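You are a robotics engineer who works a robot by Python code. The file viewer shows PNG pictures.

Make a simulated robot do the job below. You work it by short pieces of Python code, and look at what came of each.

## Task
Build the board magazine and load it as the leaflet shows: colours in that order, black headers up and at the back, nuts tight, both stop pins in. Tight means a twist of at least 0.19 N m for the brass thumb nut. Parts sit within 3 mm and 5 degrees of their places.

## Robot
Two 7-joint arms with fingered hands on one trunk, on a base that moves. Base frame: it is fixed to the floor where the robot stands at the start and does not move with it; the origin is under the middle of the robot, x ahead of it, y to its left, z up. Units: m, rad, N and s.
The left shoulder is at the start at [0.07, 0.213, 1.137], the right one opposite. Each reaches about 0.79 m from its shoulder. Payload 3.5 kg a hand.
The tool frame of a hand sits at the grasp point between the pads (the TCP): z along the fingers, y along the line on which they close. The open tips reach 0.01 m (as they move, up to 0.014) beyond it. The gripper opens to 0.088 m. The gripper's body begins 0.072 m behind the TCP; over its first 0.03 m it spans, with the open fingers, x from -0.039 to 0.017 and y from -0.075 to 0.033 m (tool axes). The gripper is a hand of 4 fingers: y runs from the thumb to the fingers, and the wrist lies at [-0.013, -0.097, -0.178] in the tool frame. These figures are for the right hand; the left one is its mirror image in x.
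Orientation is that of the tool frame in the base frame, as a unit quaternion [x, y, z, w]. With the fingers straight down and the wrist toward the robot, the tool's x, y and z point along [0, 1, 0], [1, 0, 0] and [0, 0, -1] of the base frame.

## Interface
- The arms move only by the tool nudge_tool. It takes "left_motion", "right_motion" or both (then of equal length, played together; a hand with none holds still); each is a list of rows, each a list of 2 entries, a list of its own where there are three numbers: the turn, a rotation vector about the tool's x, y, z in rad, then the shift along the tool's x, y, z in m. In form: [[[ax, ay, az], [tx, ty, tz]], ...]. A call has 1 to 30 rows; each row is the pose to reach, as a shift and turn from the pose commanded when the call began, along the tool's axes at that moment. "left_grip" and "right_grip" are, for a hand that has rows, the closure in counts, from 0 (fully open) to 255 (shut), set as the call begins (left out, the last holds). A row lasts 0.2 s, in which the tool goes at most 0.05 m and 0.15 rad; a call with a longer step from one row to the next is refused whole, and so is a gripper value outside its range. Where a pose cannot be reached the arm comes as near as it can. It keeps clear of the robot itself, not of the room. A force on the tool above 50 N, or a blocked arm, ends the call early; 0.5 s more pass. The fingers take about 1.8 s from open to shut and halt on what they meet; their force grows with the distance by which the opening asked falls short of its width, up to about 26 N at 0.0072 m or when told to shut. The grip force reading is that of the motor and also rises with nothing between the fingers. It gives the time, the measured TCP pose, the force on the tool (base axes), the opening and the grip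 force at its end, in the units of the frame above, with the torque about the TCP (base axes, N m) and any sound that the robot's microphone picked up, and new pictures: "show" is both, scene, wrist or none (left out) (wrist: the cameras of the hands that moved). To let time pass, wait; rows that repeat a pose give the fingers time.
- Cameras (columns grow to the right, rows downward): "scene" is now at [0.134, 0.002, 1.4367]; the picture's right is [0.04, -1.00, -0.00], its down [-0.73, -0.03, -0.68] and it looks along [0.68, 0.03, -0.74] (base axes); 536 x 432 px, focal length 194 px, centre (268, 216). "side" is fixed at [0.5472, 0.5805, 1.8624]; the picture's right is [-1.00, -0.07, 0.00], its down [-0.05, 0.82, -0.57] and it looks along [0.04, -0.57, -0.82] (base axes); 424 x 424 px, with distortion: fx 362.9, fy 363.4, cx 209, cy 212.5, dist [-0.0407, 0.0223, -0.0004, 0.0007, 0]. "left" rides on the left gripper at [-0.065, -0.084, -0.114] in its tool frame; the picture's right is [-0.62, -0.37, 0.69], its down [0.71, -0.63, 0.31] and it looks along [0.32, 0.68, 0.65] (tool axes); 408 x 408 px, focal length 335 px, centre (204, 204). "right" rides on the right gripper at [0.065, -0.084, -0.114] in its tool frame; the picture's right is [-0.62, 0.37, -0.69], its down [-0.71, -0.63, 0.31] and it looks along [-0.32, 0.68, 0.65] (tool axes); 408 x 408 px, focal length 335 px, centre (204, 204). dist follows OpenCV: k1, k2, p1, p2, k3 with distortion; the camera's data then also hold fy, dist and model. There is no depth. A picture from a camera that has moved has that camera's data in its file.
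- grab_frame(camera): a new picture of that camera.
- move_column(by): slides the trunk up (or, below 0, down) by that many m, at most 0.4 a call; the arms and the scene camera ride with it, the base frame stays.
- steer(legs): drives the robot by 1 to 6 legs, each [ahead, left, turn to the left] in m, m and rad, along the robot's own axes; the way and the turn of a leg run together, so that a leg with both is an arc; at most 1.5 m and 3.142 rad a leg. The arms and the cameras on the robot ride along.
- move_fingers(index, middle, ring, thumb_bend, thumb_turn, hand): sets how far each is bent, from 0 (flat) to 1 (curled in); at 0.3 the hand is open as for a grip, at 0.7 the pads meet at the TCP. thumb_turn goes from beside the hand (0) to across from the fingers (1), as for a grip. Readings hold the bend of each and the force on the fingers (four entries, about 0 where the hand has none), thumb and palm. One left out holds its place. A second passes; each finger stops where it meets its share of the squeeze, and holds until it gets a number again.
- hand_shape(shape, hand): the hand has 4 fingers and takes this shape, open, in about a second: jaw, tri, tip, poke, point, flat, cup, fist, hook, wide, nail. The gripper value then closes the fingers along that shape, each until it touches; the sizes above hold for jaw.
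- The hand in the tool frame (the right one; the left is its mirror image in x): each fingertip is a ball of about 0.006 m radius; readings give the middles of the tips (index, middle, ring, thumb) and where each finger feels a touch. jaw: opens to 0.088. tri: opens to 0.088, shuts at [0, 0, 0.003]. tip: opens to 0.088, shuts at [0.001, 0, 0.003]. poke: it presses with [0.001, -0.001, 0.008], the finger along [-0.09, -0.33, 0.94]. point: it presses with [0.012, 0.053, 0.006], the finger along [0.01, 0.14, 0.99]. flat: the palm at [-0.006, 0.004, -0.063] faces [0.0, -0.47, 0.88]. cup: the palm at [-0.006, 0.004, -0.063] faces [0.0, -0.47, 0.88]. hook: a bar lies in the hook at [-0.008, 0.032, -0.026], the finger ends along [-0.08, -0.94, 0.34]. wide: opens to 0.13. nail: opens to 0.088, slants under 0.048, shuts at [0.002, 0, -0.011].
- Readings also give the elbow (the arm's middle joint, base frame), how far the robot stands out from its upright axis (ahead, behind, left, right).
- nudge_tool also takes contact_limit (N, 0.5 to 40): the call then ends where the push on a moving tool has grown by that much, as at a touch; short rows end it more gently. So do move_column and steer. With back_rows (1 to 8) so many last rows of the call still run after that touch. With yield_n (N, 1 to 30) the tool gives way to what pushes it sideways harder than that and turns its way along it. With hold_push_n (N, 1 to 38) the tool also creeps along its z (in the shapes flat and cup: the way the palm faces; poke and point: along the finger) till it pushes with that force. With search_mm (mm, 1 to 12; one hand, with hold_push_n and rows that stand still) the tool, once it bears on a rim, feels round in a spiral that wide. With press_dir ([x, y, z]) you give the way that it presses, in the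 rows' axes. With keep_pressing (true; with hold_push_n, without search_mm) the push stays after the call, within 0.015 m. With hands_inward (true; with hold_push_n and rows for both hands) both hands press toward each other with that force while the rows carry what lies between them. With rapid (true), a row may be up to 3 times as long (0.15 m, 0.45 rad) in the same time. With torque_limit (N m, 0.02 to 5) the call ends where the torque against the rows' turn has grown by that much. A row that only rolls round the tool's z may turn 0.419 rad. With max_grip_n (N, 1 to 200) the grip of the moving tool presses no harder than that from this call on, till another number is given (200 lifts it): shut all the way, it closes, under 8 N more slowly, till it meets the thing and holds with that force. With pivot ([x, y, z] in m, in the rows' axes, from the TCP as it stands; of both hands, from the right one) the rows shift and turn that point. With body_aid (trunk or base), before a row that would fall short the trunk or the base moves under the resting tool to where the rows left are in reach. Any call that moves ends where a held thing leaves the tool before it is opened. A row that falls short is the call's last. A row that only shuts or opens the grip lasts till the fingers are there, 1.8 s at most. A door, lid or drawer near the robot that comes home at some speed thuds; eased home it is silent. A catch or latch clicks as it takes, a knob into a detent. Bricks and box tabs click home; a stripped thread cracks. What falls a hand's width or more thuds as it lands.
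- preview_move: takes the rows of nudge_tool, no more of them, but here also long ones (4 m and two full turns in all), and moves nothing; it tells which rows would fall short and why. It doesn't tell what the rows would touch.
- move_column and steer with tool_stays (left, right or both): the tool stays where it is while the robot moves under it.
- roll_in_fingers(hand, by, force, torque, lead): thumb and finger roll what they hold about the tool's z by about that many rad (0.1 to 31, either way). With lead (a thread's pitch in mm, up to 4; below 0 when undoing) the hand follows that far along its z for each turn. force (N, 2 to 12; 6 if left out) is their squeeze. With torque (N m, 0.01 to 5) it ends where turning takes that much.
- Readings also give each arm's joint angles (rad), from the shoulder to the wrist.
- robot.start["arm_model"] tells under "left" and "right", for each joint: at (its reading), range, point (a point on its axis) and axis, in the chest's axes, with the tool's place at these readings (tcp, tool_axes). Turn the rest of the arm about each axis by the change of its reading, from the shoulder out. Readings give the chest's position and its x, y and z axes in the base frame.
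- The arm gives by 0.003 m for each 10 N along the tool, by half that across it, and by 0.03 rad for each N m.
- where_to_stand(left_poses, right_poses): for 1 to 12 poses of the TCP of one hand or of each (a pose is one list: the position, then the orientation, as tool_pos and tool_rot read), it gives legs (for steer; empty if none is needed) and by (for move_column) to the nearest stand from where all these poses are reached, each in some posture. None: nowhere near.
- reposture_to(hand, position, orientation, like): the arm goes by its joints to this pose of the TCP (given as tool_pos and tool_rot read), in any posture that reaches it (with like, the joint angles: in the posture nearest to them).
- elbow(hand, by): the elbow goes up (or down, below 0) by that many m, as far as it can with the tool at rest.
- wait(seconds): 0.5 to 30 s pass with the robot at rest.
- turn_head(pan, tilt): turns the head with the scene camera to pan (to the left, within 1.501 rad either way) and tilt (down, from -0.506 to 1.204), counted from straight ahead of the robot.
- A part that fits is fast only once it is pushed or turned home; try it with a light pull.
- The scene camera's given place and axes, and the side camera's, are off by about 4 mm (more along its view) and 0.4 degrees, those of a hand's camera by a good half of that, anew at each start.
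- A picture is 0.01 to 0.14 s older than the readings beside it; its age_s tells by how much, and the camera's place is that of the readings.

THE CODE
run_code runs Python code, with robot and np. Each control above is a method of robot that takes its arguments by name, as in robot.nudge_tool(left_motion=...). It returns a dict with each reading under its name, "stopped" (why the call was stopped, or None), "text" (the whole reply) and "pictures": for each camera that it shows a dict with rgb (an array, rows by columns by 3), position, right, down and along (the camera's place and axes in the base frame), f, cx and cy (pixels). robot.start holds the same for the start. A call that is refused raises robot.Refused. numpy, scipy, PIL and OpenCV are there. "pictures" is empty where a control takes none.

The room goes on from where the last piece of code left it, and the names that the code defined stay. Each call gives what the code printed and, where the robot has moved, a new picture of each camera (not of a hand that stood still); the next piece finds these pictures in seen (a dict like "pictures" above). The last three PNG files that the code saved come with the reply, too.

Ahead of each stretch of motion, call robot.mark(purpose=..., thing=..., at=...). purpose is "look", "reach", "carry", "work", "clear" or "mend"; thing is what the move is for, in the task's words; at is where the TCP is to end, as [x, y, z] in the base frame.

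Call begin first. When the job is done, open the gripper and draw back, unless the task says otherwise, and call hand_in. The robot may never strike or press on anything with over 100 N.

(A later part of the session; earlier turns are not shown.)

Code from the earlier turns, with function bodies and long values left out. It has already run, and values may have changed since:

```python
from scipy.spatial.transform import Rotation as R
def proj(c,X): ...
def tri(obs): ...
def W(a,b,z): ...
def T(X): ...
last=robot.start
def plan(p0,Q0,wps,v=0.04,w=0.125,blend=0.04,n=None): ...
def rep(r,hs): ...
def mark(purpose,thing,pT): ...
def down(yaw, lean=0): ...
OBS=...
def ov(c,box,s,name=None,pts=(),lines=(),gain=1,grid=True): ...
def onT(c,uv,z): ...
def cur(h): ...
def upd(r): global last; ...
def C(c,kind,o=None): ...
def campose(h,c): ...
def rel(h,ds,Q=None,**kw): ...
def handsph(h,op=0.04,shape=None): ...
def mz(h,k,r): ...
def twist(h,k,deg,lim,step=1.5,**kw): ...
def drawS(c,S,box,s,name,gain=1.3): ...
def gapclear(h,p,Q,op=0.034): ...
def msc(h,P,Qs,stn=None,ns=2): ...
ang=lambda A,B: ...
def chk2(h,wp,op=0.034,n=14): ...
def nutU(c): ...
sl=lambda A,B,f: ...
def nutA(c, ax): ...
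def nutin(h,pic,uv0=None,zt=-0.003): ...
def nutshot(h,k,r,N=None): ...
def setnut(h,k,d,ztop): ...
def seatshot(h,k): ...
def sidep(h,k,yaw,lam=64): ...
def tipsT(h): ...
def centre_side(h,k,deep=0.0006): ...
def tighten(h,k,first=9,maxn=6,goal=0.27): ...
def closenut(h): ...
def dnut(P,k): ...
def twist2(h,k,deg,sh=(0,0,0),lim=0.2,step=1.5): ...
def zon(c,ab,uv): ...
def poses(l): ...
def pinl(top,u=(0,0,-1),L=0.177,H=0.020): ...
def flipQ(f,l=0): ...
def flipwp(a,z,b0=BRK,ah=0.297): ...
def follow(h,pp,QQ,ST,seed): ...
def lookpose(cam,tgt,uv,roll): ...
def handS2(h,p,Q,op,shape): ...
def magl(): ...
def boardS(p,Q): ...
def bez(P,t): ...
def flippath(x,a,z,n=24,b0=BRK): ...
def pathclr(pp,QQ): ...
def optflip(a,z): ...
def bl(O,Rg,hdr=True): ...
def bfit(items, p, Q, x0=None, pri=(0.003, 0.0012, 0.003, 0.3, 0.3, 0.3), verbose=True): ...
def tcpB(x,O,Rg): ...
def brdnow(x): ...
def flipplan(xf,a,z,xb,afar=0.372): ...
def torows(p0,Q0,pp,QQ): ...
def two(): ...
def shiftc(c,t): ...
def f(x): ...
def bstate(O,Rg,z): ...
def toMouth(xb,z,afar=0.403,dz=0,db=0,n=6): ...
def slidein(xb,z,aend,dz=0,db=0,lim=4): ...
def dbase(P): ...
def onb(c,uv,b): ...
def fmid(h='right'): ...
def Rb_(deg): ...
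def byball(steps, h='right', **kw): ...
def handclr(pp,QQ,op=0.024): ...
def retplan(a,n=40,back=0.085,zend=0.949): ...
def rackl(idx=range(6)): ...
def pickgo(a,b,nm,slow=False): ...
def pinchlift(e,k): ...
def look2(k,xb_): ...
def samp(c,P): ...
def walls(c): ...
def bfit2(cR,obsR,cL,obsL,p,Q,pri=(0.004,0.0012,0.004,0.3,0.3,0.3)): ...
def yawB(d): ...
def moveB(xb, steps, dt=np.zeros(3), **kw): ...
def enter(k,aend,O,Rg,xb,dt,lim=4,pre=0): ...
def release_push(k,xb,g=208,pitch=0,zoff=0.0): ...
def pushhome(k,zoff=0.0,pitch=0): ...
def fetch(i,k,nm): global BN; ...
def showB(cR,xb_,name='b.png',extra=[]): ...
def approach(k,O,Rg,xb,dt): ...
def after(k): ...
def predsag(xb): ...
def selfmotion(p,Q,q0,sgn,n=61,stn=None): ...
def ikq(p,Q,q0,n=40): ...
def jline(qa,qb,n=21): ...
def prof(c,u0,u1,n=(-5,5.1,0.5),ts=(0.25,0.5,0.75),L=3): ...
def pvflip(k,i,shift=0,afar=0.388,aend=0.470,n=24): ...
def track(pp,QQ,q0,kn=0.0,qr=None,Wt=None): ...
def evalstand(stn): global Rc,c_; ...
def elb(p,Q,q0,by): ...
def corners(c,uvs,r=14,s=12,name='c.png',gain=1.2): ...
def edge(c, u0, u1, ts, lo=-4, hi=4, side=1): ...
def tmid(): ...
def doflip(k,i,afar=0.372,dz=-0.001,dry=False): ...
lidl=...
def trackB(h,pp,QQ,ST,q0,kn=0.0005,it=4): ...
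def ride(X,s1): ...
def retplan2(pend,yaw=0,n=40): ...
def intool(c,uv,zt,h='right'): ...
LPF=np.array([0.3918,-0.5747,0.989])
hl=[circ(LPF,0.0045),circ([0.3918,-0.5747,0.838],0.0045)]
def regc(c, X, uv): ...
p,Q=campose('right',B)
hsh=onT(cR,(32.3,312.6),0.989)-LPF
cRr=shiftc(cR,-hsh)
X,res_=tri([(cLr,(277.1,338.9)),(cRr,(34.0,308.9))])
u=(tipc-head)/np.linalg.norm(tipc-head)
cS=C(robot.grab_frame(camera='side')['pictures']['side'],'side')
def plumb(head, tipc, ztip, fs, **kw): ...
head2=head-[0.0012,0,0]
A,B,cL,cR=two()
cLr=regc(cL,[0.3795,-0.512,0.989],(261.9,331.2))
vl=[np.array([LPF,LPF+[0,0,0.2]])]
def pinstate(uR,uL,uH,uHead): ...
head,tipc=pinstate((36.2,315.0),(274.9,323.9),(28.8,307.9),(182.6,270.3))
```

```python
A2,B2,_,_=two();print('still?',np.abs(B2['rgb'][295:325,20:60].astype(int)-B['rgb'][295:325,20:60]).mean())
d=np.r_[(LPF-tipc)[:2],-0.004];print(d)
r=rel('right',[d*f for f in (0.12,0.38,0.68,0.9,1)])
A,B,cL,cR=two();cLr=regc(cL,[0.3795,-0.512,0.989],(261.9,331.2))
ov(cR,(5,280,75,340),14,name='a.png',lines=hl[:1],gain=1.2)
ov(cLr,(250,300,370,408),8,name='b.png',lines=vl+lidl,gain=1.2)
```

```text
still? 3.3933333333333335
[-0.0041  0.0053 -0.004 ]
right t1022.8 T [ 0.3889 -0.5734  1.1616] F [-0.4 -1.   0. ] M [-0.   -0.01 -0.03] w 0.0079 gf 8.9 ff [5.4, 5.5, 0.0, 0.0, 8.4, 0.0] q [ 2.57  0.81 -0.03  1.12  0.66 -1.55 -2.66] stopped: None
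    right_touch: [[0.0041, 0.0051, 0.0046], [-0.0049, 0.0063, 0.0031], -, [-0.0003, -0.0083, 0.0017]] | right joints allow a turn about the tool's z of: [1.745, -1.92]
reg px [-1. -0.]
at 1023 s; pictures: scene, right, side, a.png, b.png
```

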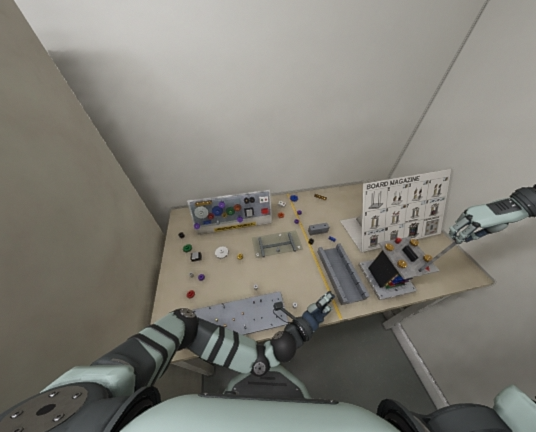

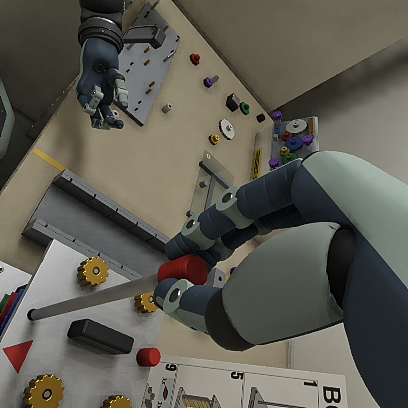

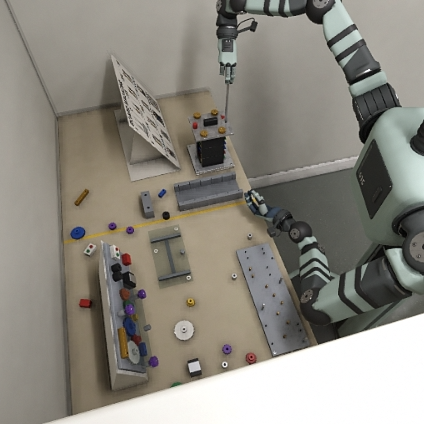

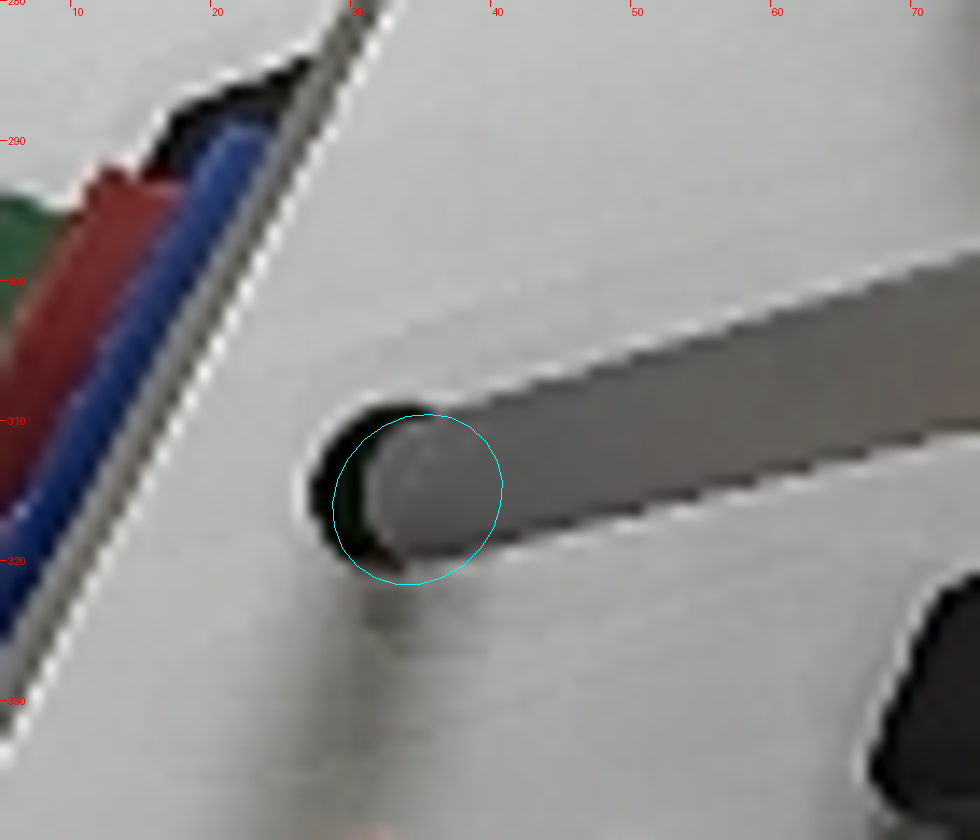

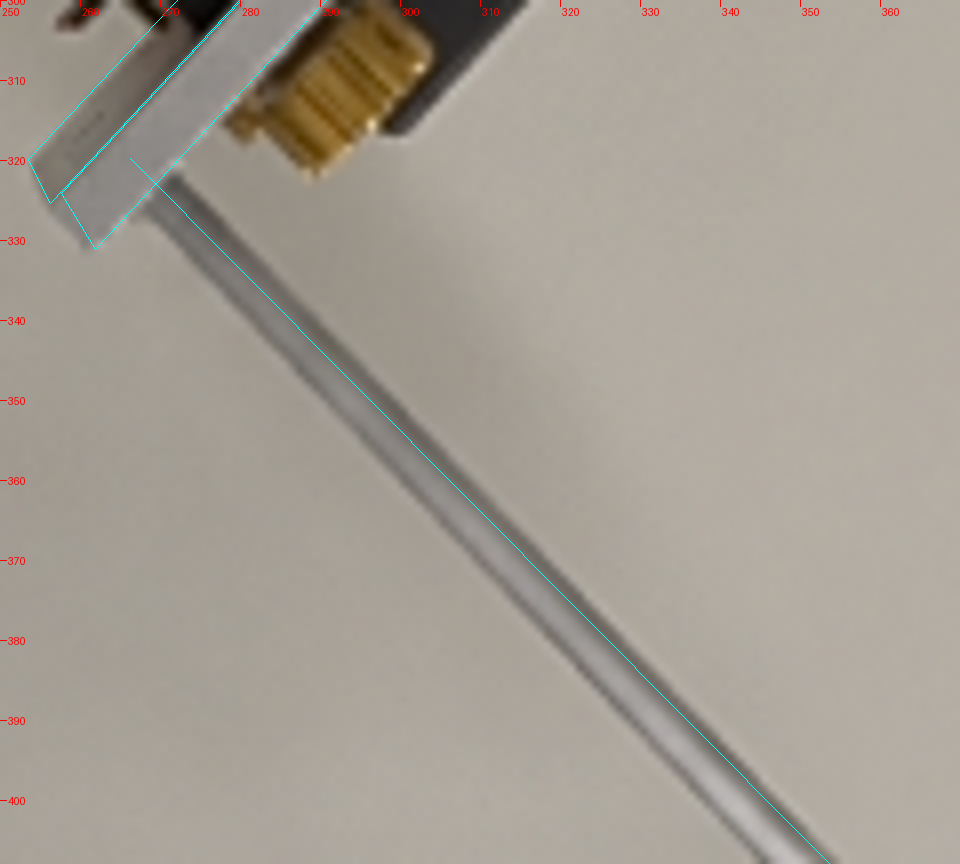

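```python
p,Q=cur('right');ho=Q@np.array([0,0,0.0035])
hsh=onT(cR,(33.1,314.8),0.989)-LPF;pB=campose('right',B)[0];hd=pB-hsh+Q@intool(cR,(182.6,270.3),0.0035);print('head off',np.round((hd-LPF)*1000,1),onb(cLr,(349.6,406),-0.573))
u=np.array([0.0027,-0.0032,-0.164]);u/=np.linalg.norm(u);ax=np.cross(u,[0,0,-1.])
dz=np.r_[0.003,0.007,0.011,0.016,np.arange(0.021,0.102,0.005)];pp=[];QQ=[]
for z_ in dz:
    f=np.clip((z_-0.008)/0.03,0,1);Rr=R.from_rotvec(ax*f).as_matrix();pp.append(p+ho+np.array([0.0027*f,-0.003*f,-z_])-Rr@ho);QQ.append(Rr@Q)
mark('work','front stop pin',[0.3918,-0.5747,1.001])
r=upd(robot.nudge_tool(right_motion=torows(p,Q,pp,QQ),contact_limit=3));rep(r,['right'])
A,B,cL,cR=two();cLr=regc(cL,[0.3795,-0.512,0.989],(261.9,331.2))
vl=[np.array([LPF-[0,0,0.151],LPF+[0,0,0.2]])]
ov(cR,(0,230,200,370),5,name='a.png',lines=hl+vl,gain=1.2)
ov(cLr,(190,230,340,390),6,name='b.png',lines=vl+lidl,gain=1.2)
```

```text
head off [ -1.7   3.1 169.7] [ 0.3901 -0.573   1.1155]
right t1027.6 T [ 0.392  -0.5759  1.0624] F [ 0.   0.6 -0.1] M [-0.   -0.01 -0.01] w 0.0076 gf 8.9 ff [4.8, 5.3, 0.1, 0.1, 8.3, 0.1] q [ 2.35  0.94  0.1   1.14  0.54 -1.39 -2.63] stopped: None
    right_touch: [[0.0039, 0.0047, 0.0042], [-0.0064, 0.0062, 0.0024], -, [-0.0007, -0.0088, 0.0026]] | right joints allow a turn about the tool's z of: [6.283, -1.92]
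reg px [-1.   0.1]
at 1028 s; pictures: scene, right, side, a.png, b.png
```

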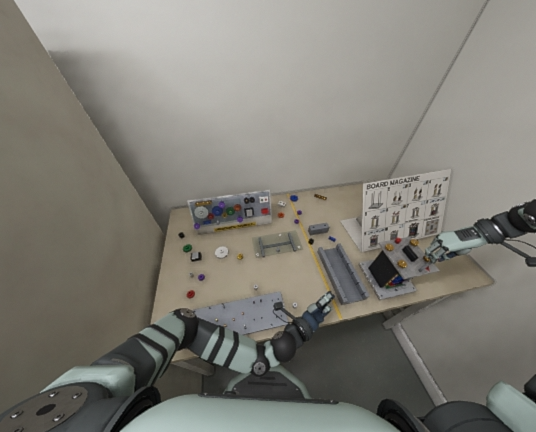

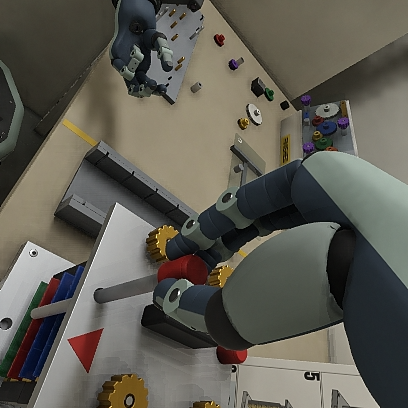

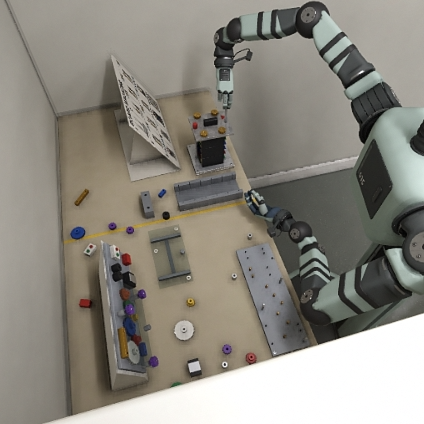

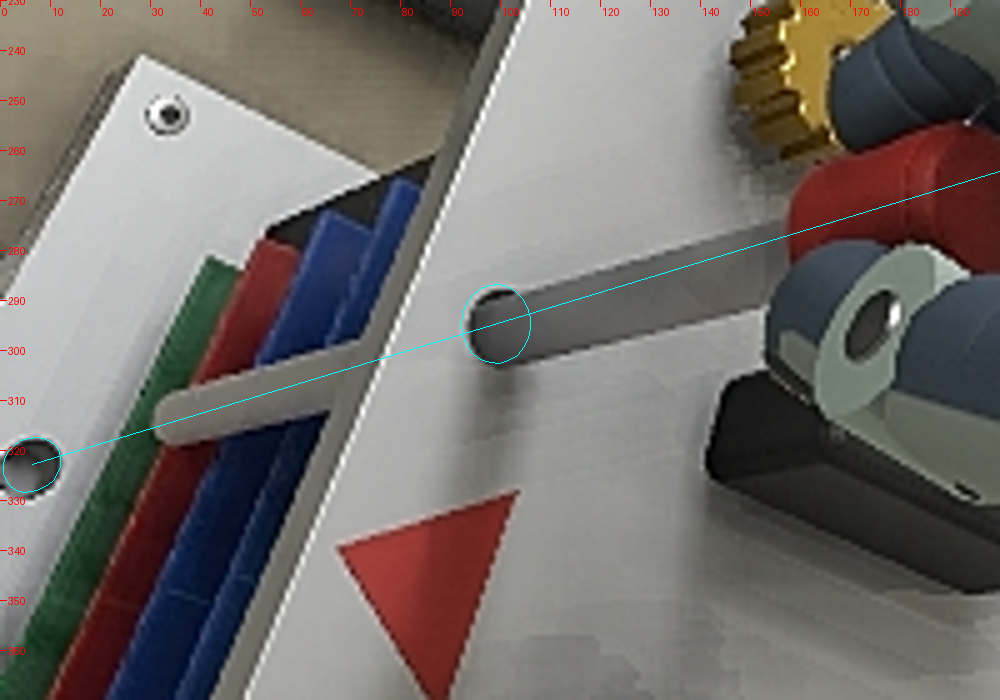

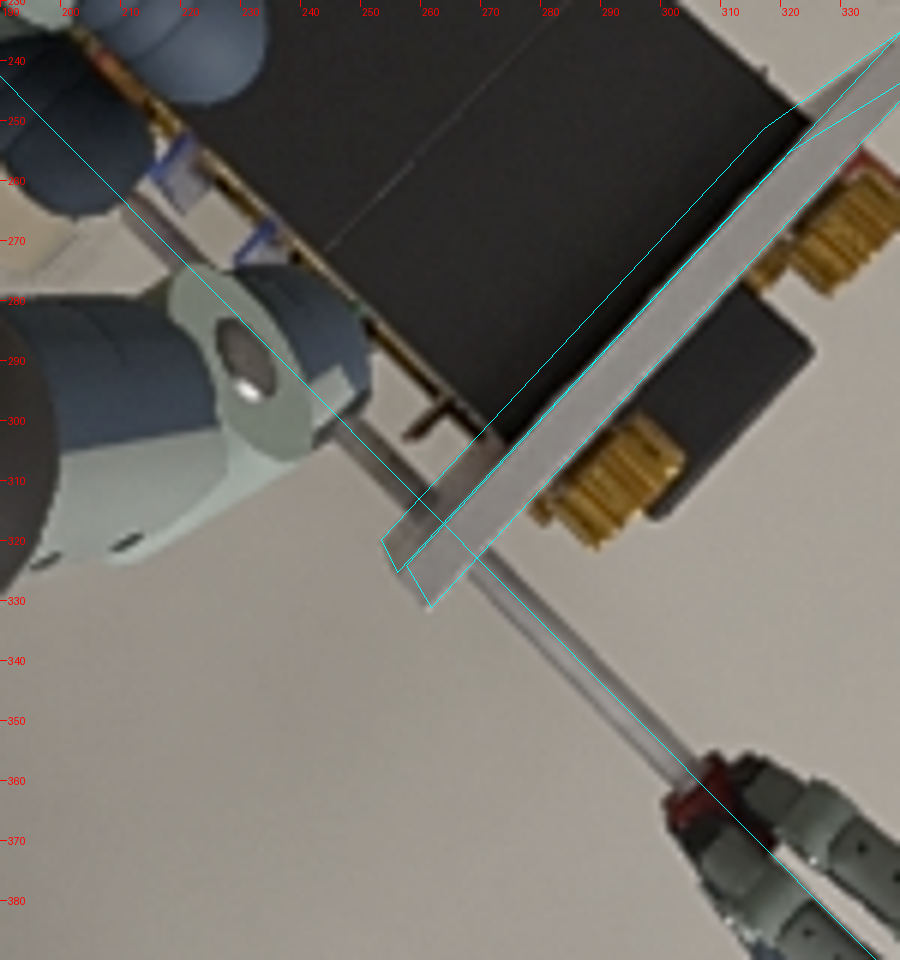

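```python
p,Q=cur('right');print(p)
tot=p[2]-0.9985;dz=np.r_[0.004,np.arange(0.009,tot-0.018,0.005),np.arange(tot-0.016,tot+0.0001,0.002)]
r=rel('right',[[0.0003*min(1,z_/0.03),0.0007*min(1,z_/0.03),-z_] for z_ in dz],contact_limit=3)
A,B,cL,cR=two();cLr=regc(cL,[0.3795,-0.512,0.989],(261.9,331.2));print(cur('right')[0],r['right_fingertips'])
ov(cR,(0,220,240,380),4.2,name='a.png',gain=1.2)
ov(cLr,(220,270,320,370),9,name='b.png',lines=lidl,gain=1.2)
```

```text
[ 0.3923 -0.5756  1.0622]
right t1031.2 T [ 0.3911 -0.5744  1.0089] F [-0.4  0.4  1.1] M [-0.01  0.03 -0.01] w 0.0066 gf 8.8 ff [5.5, 6.1, 0.0, 0.1, 8.3, 0.1] q [ 2.19  0.98  0.18  1.12  0.44 -1.31 -2.6 ] stopped: stopped in row 15 (right hand): the force on the tool changed by as much as was asked; the commanded pose now lies on the row's line, as far along as the tool got
    right_touch: [[0.0037, 0.0039, 0.0044], [-0.0051, 0.0056, 0.0046], -, [0.0, -0.0092, 0.0031]] | right joints allow a turn about the tool's z of: [6.283, -1.92] | stopped in row 15 (right hand): the force on the tool changed by as much as was asked; the commanded pose now lies on the row's line, as far along as the tool got
reg px [-1.1  0.2]
[ 0.3917 -0.5749  1.0082] [[0.008, 0.0067, 0.0042], [-0.0072, 0.0086, 0.0025], [-0.0204, -0.0043, -0.0554], [0.0005, -0.013, 0.0034]]
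at 1031 s; pictures: scene, right, side, a.png, b.png
```

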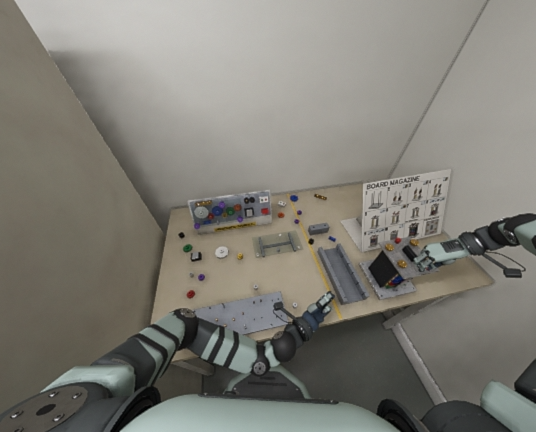

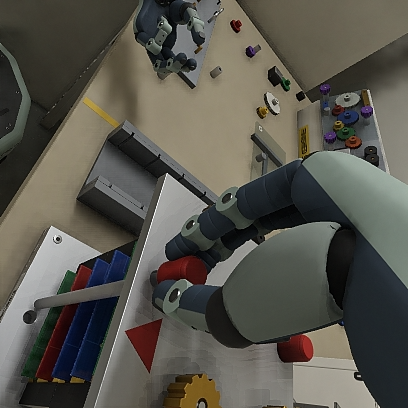

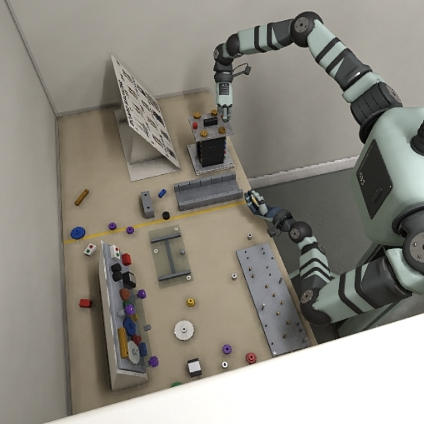

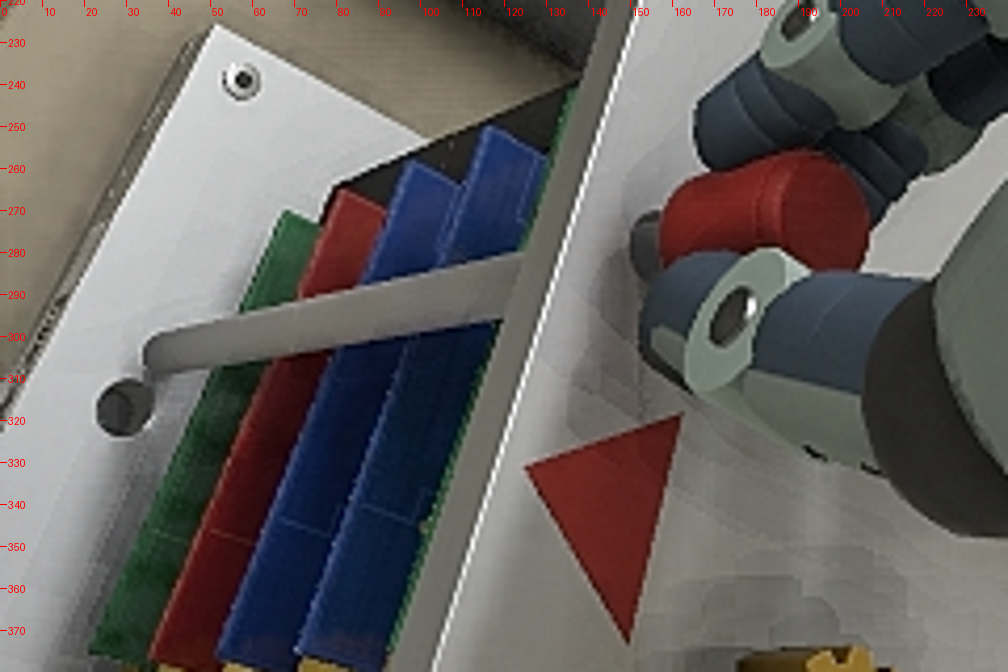

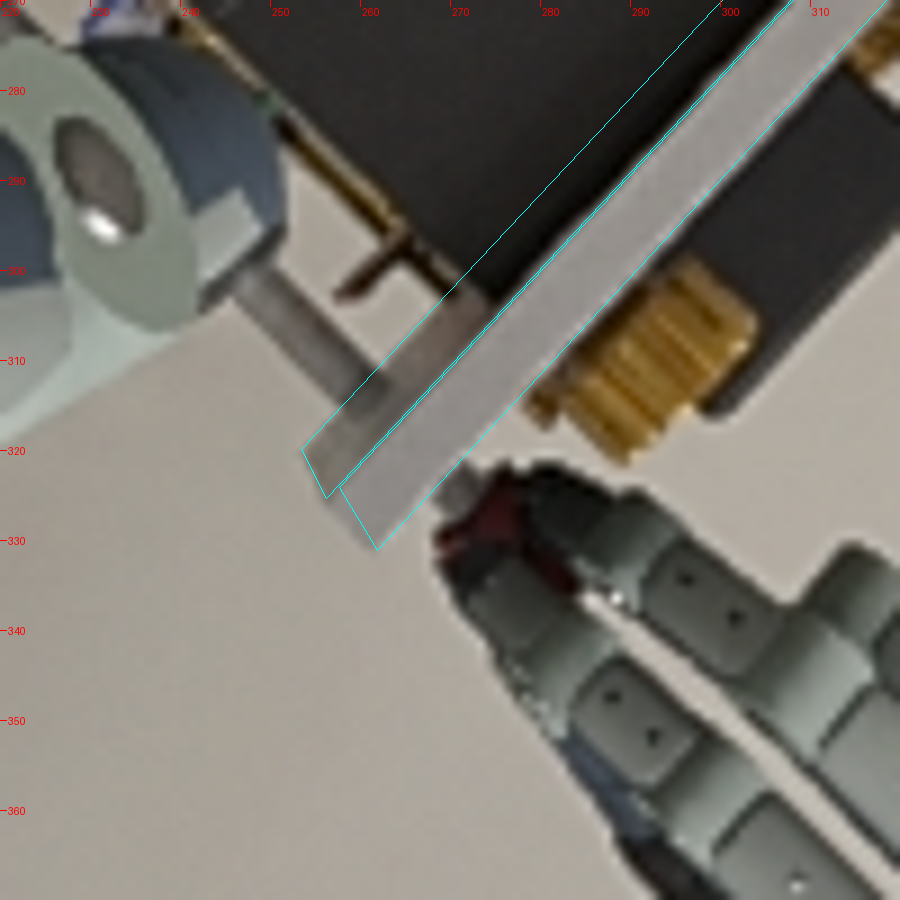

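```python
corners(cR,[(34,310),(156,280),(183,270)],r=22,s=8,name='a.png')
p,Q=campose('right',B)
hb=onT(cR,(29.5,316.7),0.838);tp=onT(cR,(38.8,304.5),0.8415);print('base hole',hb,'tip',tp,'tip-hole',np.round((tp-hb)*1000,1))
hd=p+Q@intool(cR,(182.0,270.3),0.0035);print('head',hd,np.round((hd-hb)*1000,1))
print('pin at lid',onT(cR,(157.5,278.5),0.989), 'rest dir tip',onT(cR,(36.2,315),0.8415),np.round((onT(cR,(36.2,315),0.8415)-hb)*1000,1))
print(np.degrees(R.from_matrix(Q@down(75).T).as_rotvec()))
ov(cLr,(170,200,290,340),7,name='b.png',lines=vl+lidl,gain=1.2)
cS=C(robot.grab_frame(camera='side')['pictures']['side'],'side');ov(cS,(195,95,255,185),10,name='c.png',lines=vl+lidl+hl)
```

```text
base hole [ 0.3902 -0.5756  0.838 ] tip [ 0.3914 -0.566   0.8415] tip-hole [1.3 9.6 3.5]
head [ 0.3924 -0.5736  1.0048] [  2.2   2.1 166.8]
pin at lid [ 0.3911 -0.575   0.989 ] rest dir tip [ 0.3931 -0.5737  0.8415] [2.9 2.  3.5]
[ 2.8238 -1.5736 -0.2498]
at 1031 s; pictures: a.png, b.png, c.png
```

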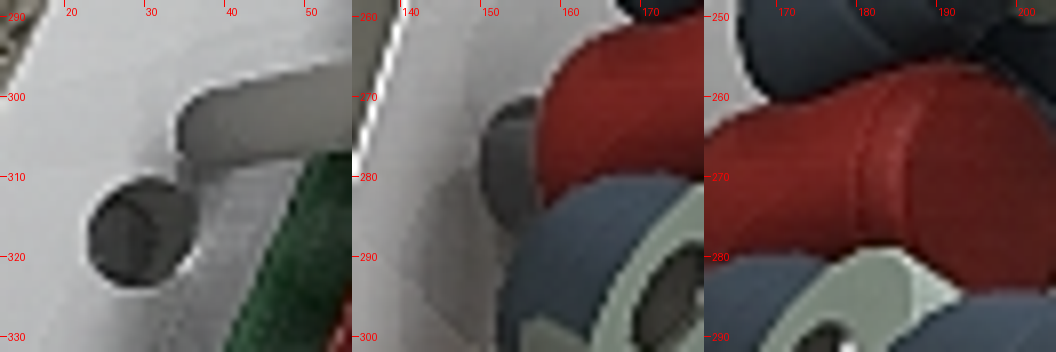

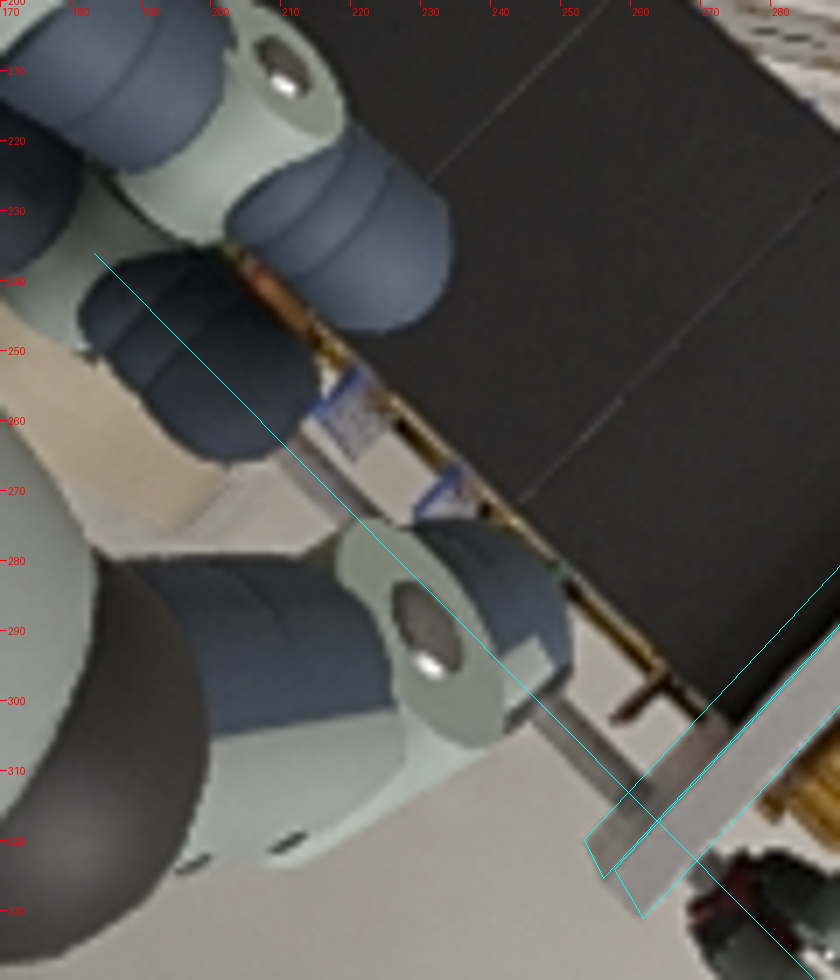

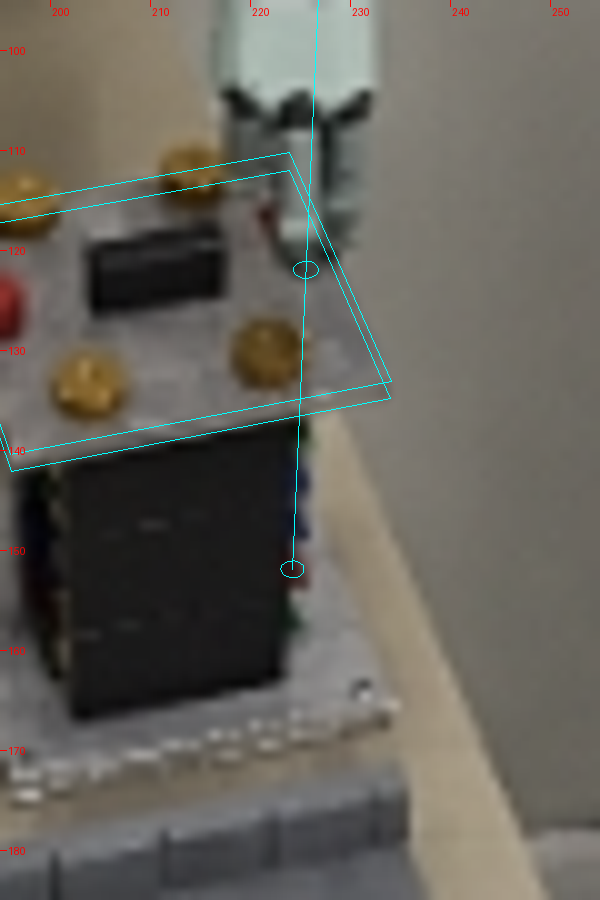

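```python
p,Q=cur('right');mark('mend','front stop pin',p+[0,0.002,0.004])
r=rel('right',[[0,0.0002,0.002],[0,0.0008,0.0038],[0,0.0016,0.0042],[0,0.002,0.0042]])
A,B,cL,cR=two();cLr=regc(cL,[0.3795,-0.512,0.989],(261.9,331.2));print(cur('right')[0])
ov(cR,(0,220,240,380),4.2,name='a.png',gain=1.2)
corners(cR,[(34,310),(156,280)],r=22,s=10,name='b.png')
```

```text
right t1032.3 T [ 0.3925 -0.5734  1.0127] F [-1.  -0.3  0.7] M [-0.08  0.03  0.  ] w 0.0066 gf 9.4 ff [4.7, 5.6, 0.1, 0.0, 9.0, 0.1] q [ 2.21  0.98  0.17  1.14  0.45 -1.3  -2.6 ] stopped: None
    right_touch: [[0.0041, 0.0046, 0.004], [-0.0053, 0.0045, 0.003], -, [0.0, -0.0084, 0.003]] | right joints allow a turn about the tool's z of: [6.109, -1.92]
reg px [-1.1 -0.1]
[ 0.3929 -0.5729  1.011 ]
at 1032 s; pictures: scene, right, side, a.png, b.png
```

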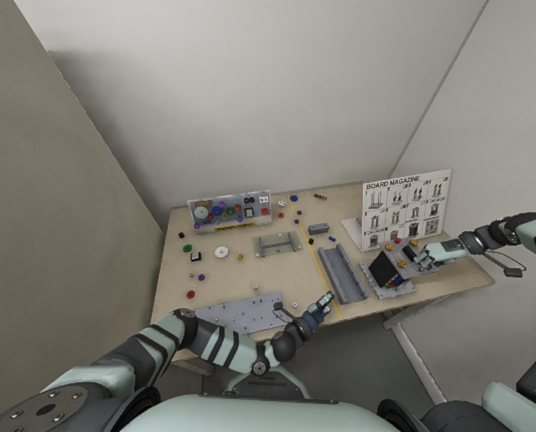

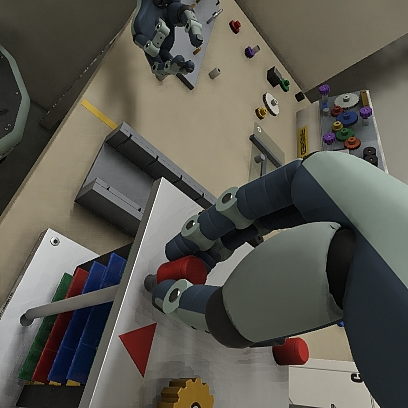

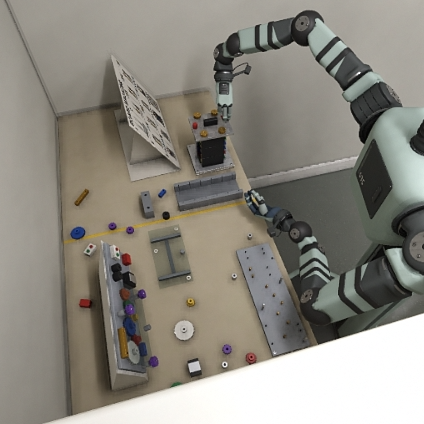

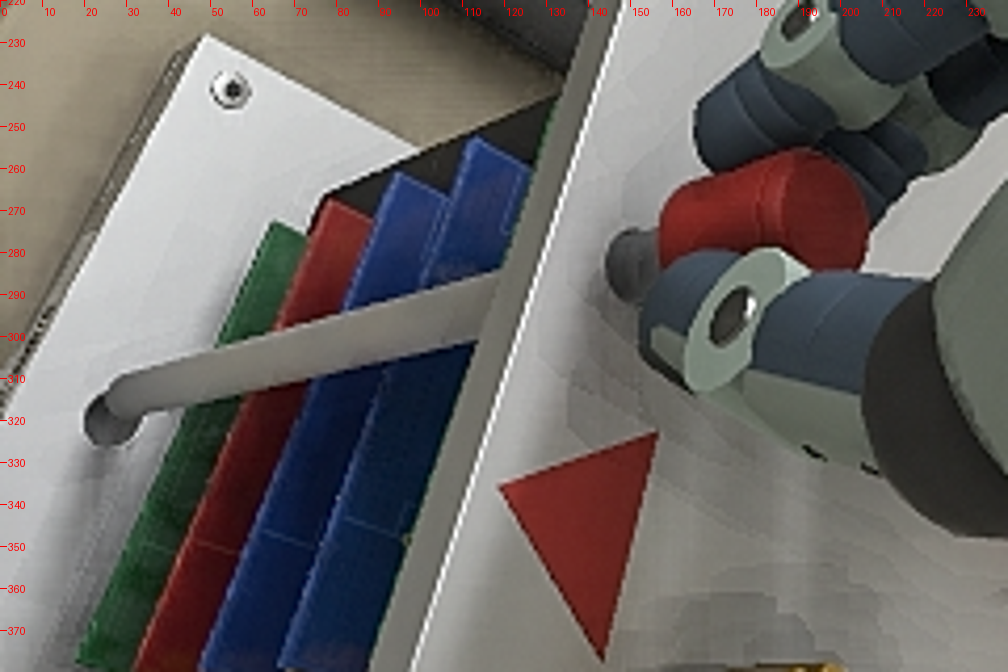

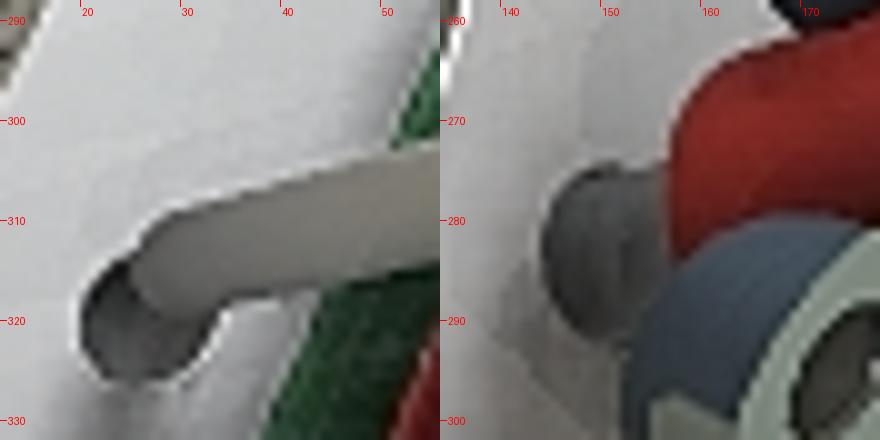

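```python
hb=onT(cR,(26.5,319.8),0.838);tp=onT(cR,(30.2,314.0),0.8445);e=(tp-hb)[:2];print(np.round(e*1000,1))
dl=e/6.0;print(dl)
mark('work','front stop pin',[0.3918,-0.5747,1.001])
r=rel('right',[[dl[0]*0.6,dl[1]*0.6,-0.0003],[dl[0],dl[1],-0.001]]+[[dl[0],dl[1],-z_] for z_ in np.arange(0.0025,0.0145,0.0015)],contact_limit=3)
A,B,cL,cR=two();cLr=regc(cL,[0.3795,-0.512,0.989],(261.9,331.2));print(cur('right')[0])
ov(cR,(0,220,240,380),4.2,name='a.png',gain=1.2)
ov(cLr,(220,270,320,370),9,name='b.png',lines=lidl,gain=1.2)
```

```text
[-1.4  3.1]
[-0.0002  0.0005]
right t1034.7 T [ 0.39   -0.5735  0.9993] F [ 0.4 -1.9  0.8] M [-0.07  0.02  0.03] w 0.0069 gf 9.0 ff [4.0, 5.4, 0.0, 0.0, 9.5, 0.0] q [ 2.16  0.98  0.19  1.13  0.43 -1.3  -2.59] stopped: None
    right_touch: [[0.0054, 0.0035, 0.0043], [-0.006, 0.0046, 0.0033], -, [-0.0002, -0.009, 0.003]] | right joints allow a turn about the tool's z of: [6.109, -1.92]
reg px [-1.2 -0.2]
[ 0.391  -0.5721  0.9991]
at 1035 s; pictures: scene, right, side, a.png, b.png
```

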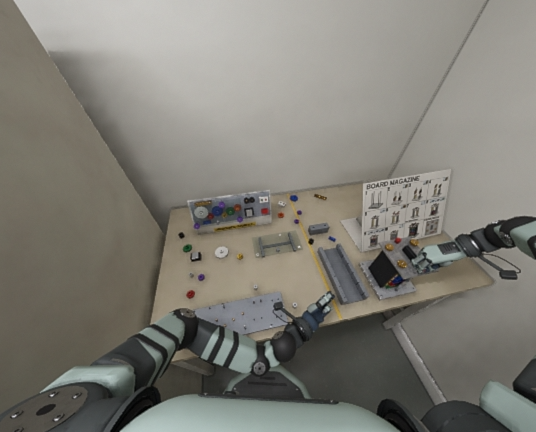

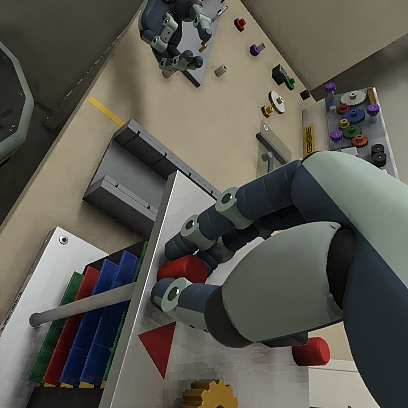

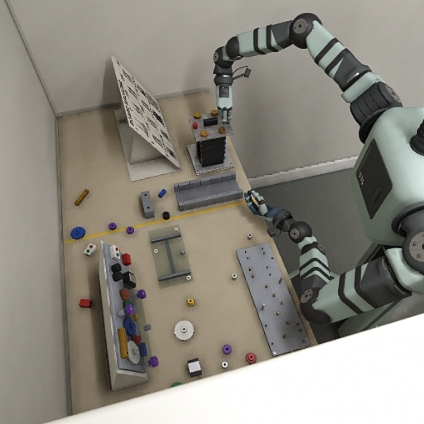

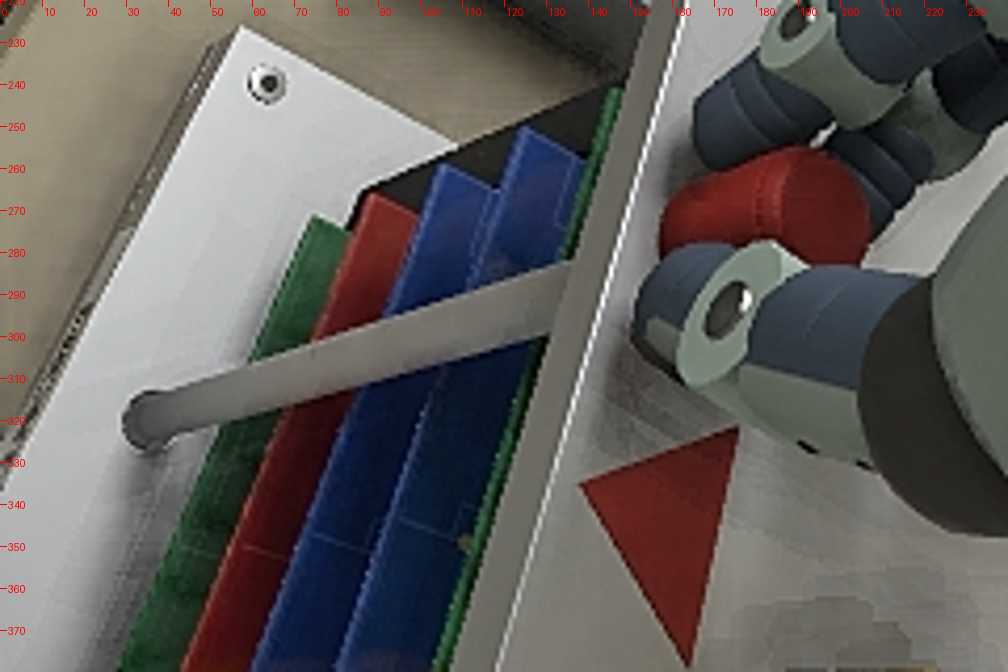

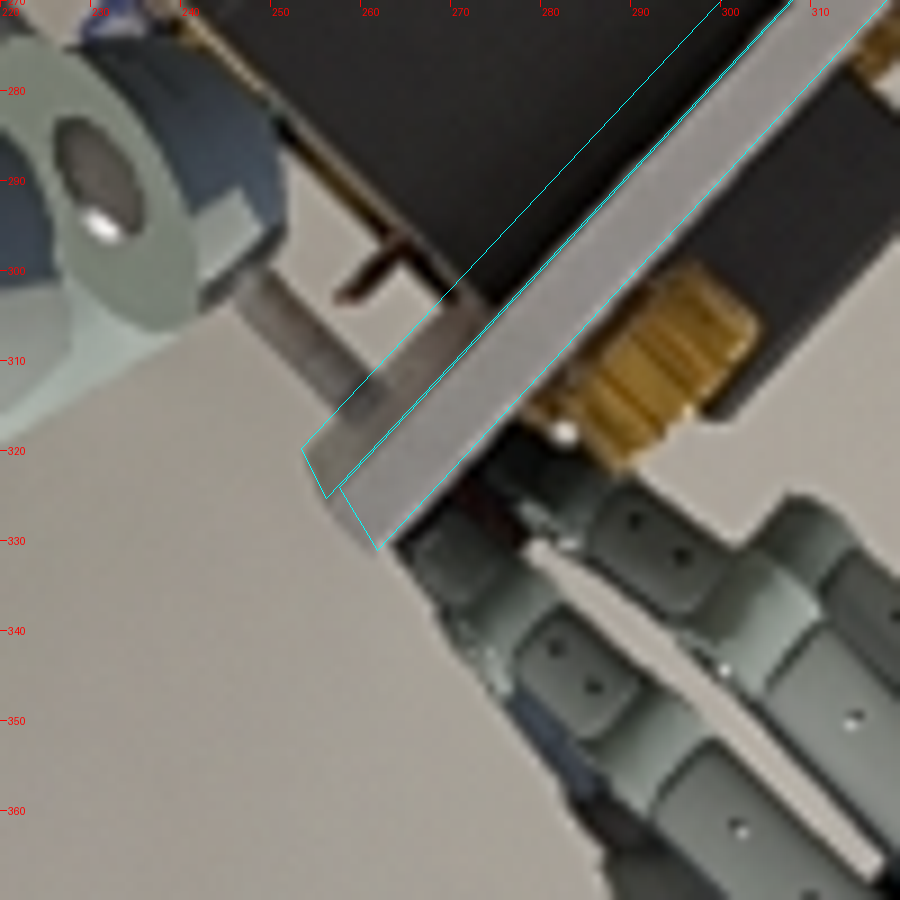

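```python
p,Q=cur('right');mark('clear','front stop pin',p+[-0.01,0,0.06])
r=rel('right',[[0,-0.0005,0],[0,-0.001,0.0005],[0,-0.001,0.001],[0,-0.001,0.005],[0,-0.001,0.015],[-0.002,-0.001,0.03],[-0.006,-0.001,0.048],[-0.01,-0.001,0.06]],right_grip=180)
A,B,cL,cR=two();cLr=regc(cL,[0.3795,-0.512,0.989],(261.9,331.2))
ov(cR,(0,200,280,408),3.6,name='a.png',gain=1.2,lines=pinl([0.3918,-0.5747,1.007],H=0.018)[:2])
ov(cLr,(235,235,345,345),9,name='b.png',lines=pinl([0.3918,-0.5747,1.007],H=0.018)[:2],gain=1.2)
```

```text
right t1037.7 T [ 0.3806 -0.5732  1.0604] F [0.6 0.8 0.5] M [ 0.02 -0.01  0.  ] w 0.0257 gf 0.2 ff [0.0, 0.0, 0.0, 0.0, 0.1, 0.0] q [ 2.4   0.95  0.04  1.19  0.5  -1.37 -2.6 ] stopped: None
    right joints allow a turn about the tool's z of: [6.109, -1.92]
reg px [-1.1  0.3]
at 1038 s; pictures: scene, right, side, a.png, b.png
```

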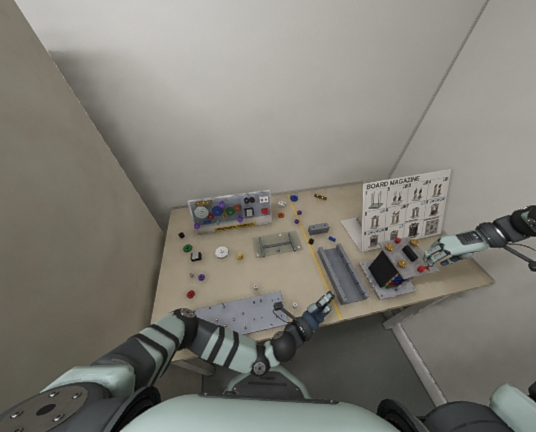

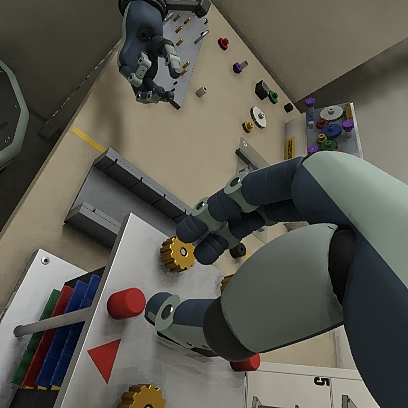

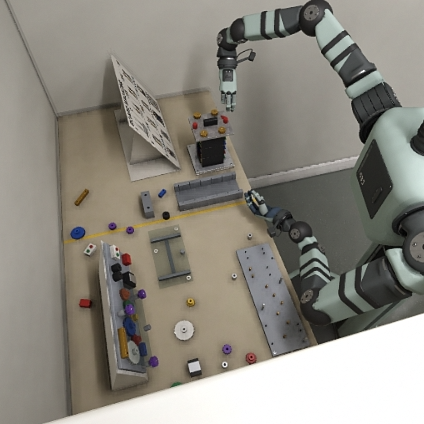

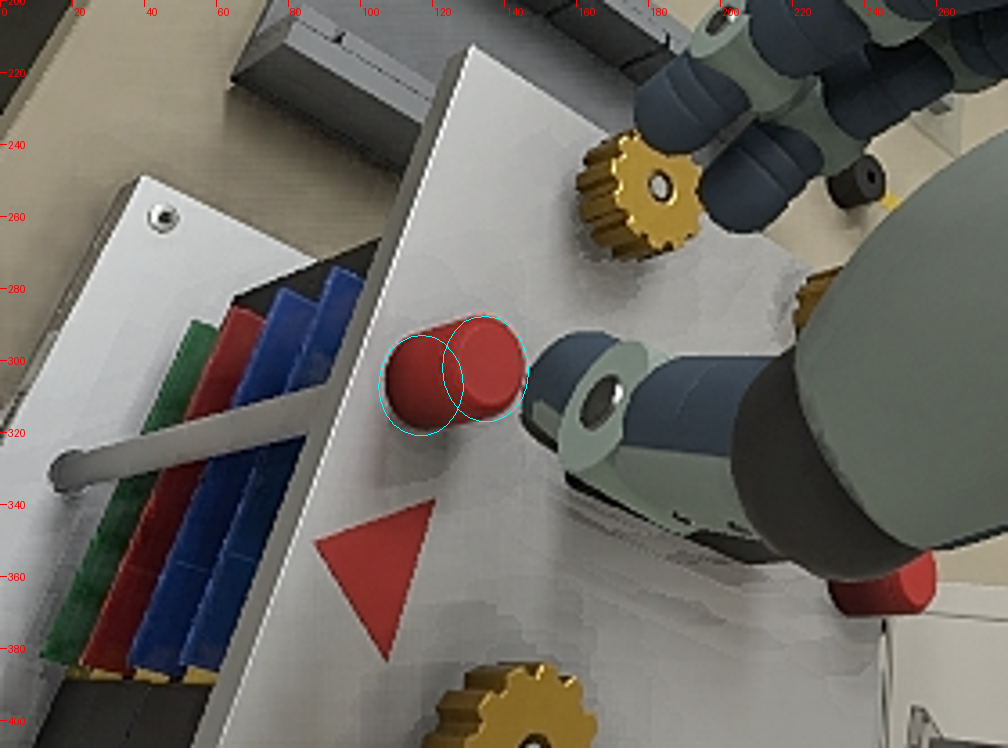

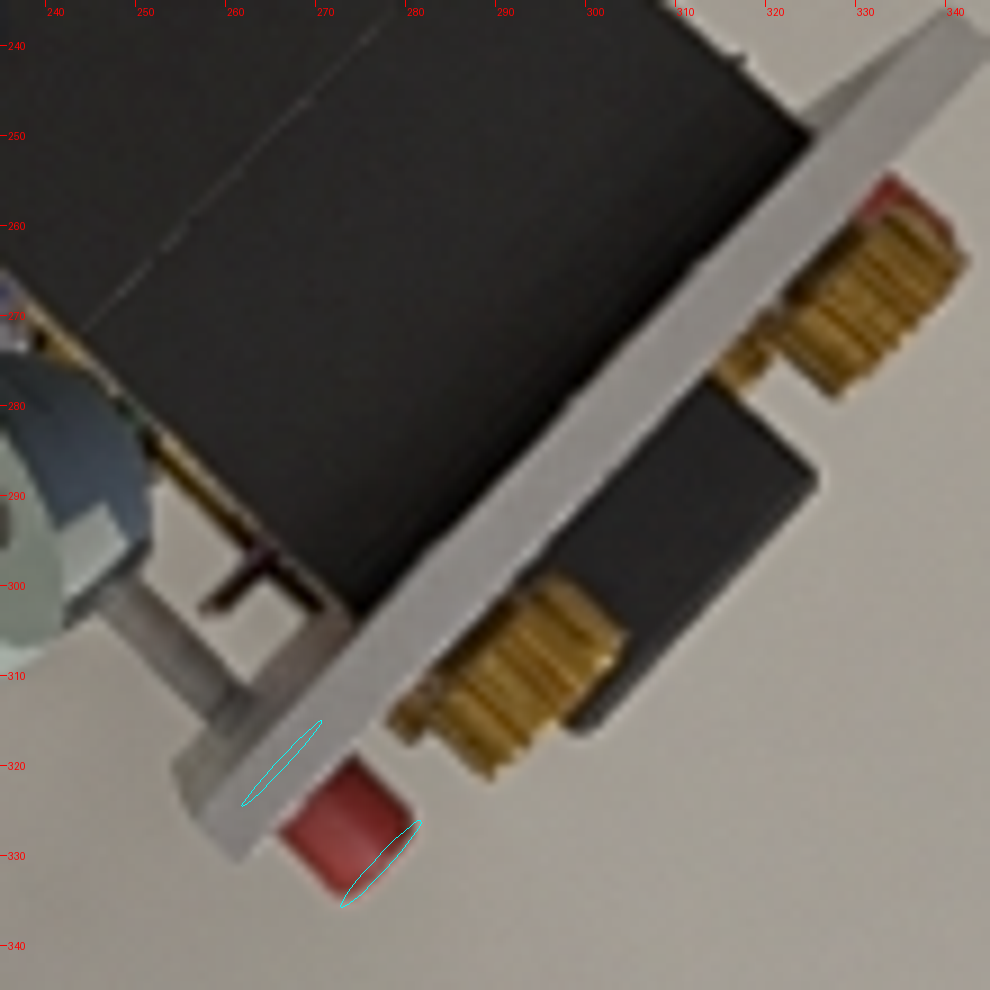

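```python
pr,Qr=cur('right');pl,Ql=cur('left')
wr=[(pr+[-0.05,-0.005,0.03],Qr),(np.array([0.27,-0.60,1.11]),down(62))];wl=[(pl+[-0.075,0.085,0.045],Ql)]
n=8
ppr,QQr=plan(pr,Qr,wr,blend=0.03,n=n);ppl,QQl=plan(pl,Ql,wl,n=n)
a=dict(right_motion=torows(pr,Qr,ppr,QQr),left_motion=torows(pl,Ql,ppl,QQl))
t=robot.preview_move(**a)['text'];print(t)
for h,pp,QQ in (('right',ppr,QQr),('left',ppl,QQl)):
    S=handsph(h,0.088,'tri');X=(pp[:,None]+np.einsum('nij,kj->nki',QQ,S[:,:3])).reshape(-1,3);print(h,{o:int((OBS[o](X)-np.tile(S[:,3],n)).min()*1000) for o in ('lid','handle','rodFL','rodFR','rack','table','rwall')})
```

```text
every row is in reach
left fingertips at the last pose, as now bent (base frame): [[0.379, -0.089, 0.972], [0.368, -0.098, 0.971], [0.322, -0.07, 0.962], [0.362, -0.084, 0.994]]
right fingertips at the last pose, as now bent (base frame): [[0.446, -0.462, 1.107], [0.46, -0.465, 1.108], [0.469, -0.491, 1.158], [0.446, -0.501, 1.109]]
right {'lid': 63, 'handle': 61, 'rodFL': 53, 'rodFR': 65, 'rack': 151, 'table': 228, 'rwall': 259}
left {'lid': 212, 'handle': 270, 'rodFL': 219, 'rodFR': 309, 'rack': 37, 'table': 51, 'rwall': 668}
at 1038 s; pictures: scene, side
```

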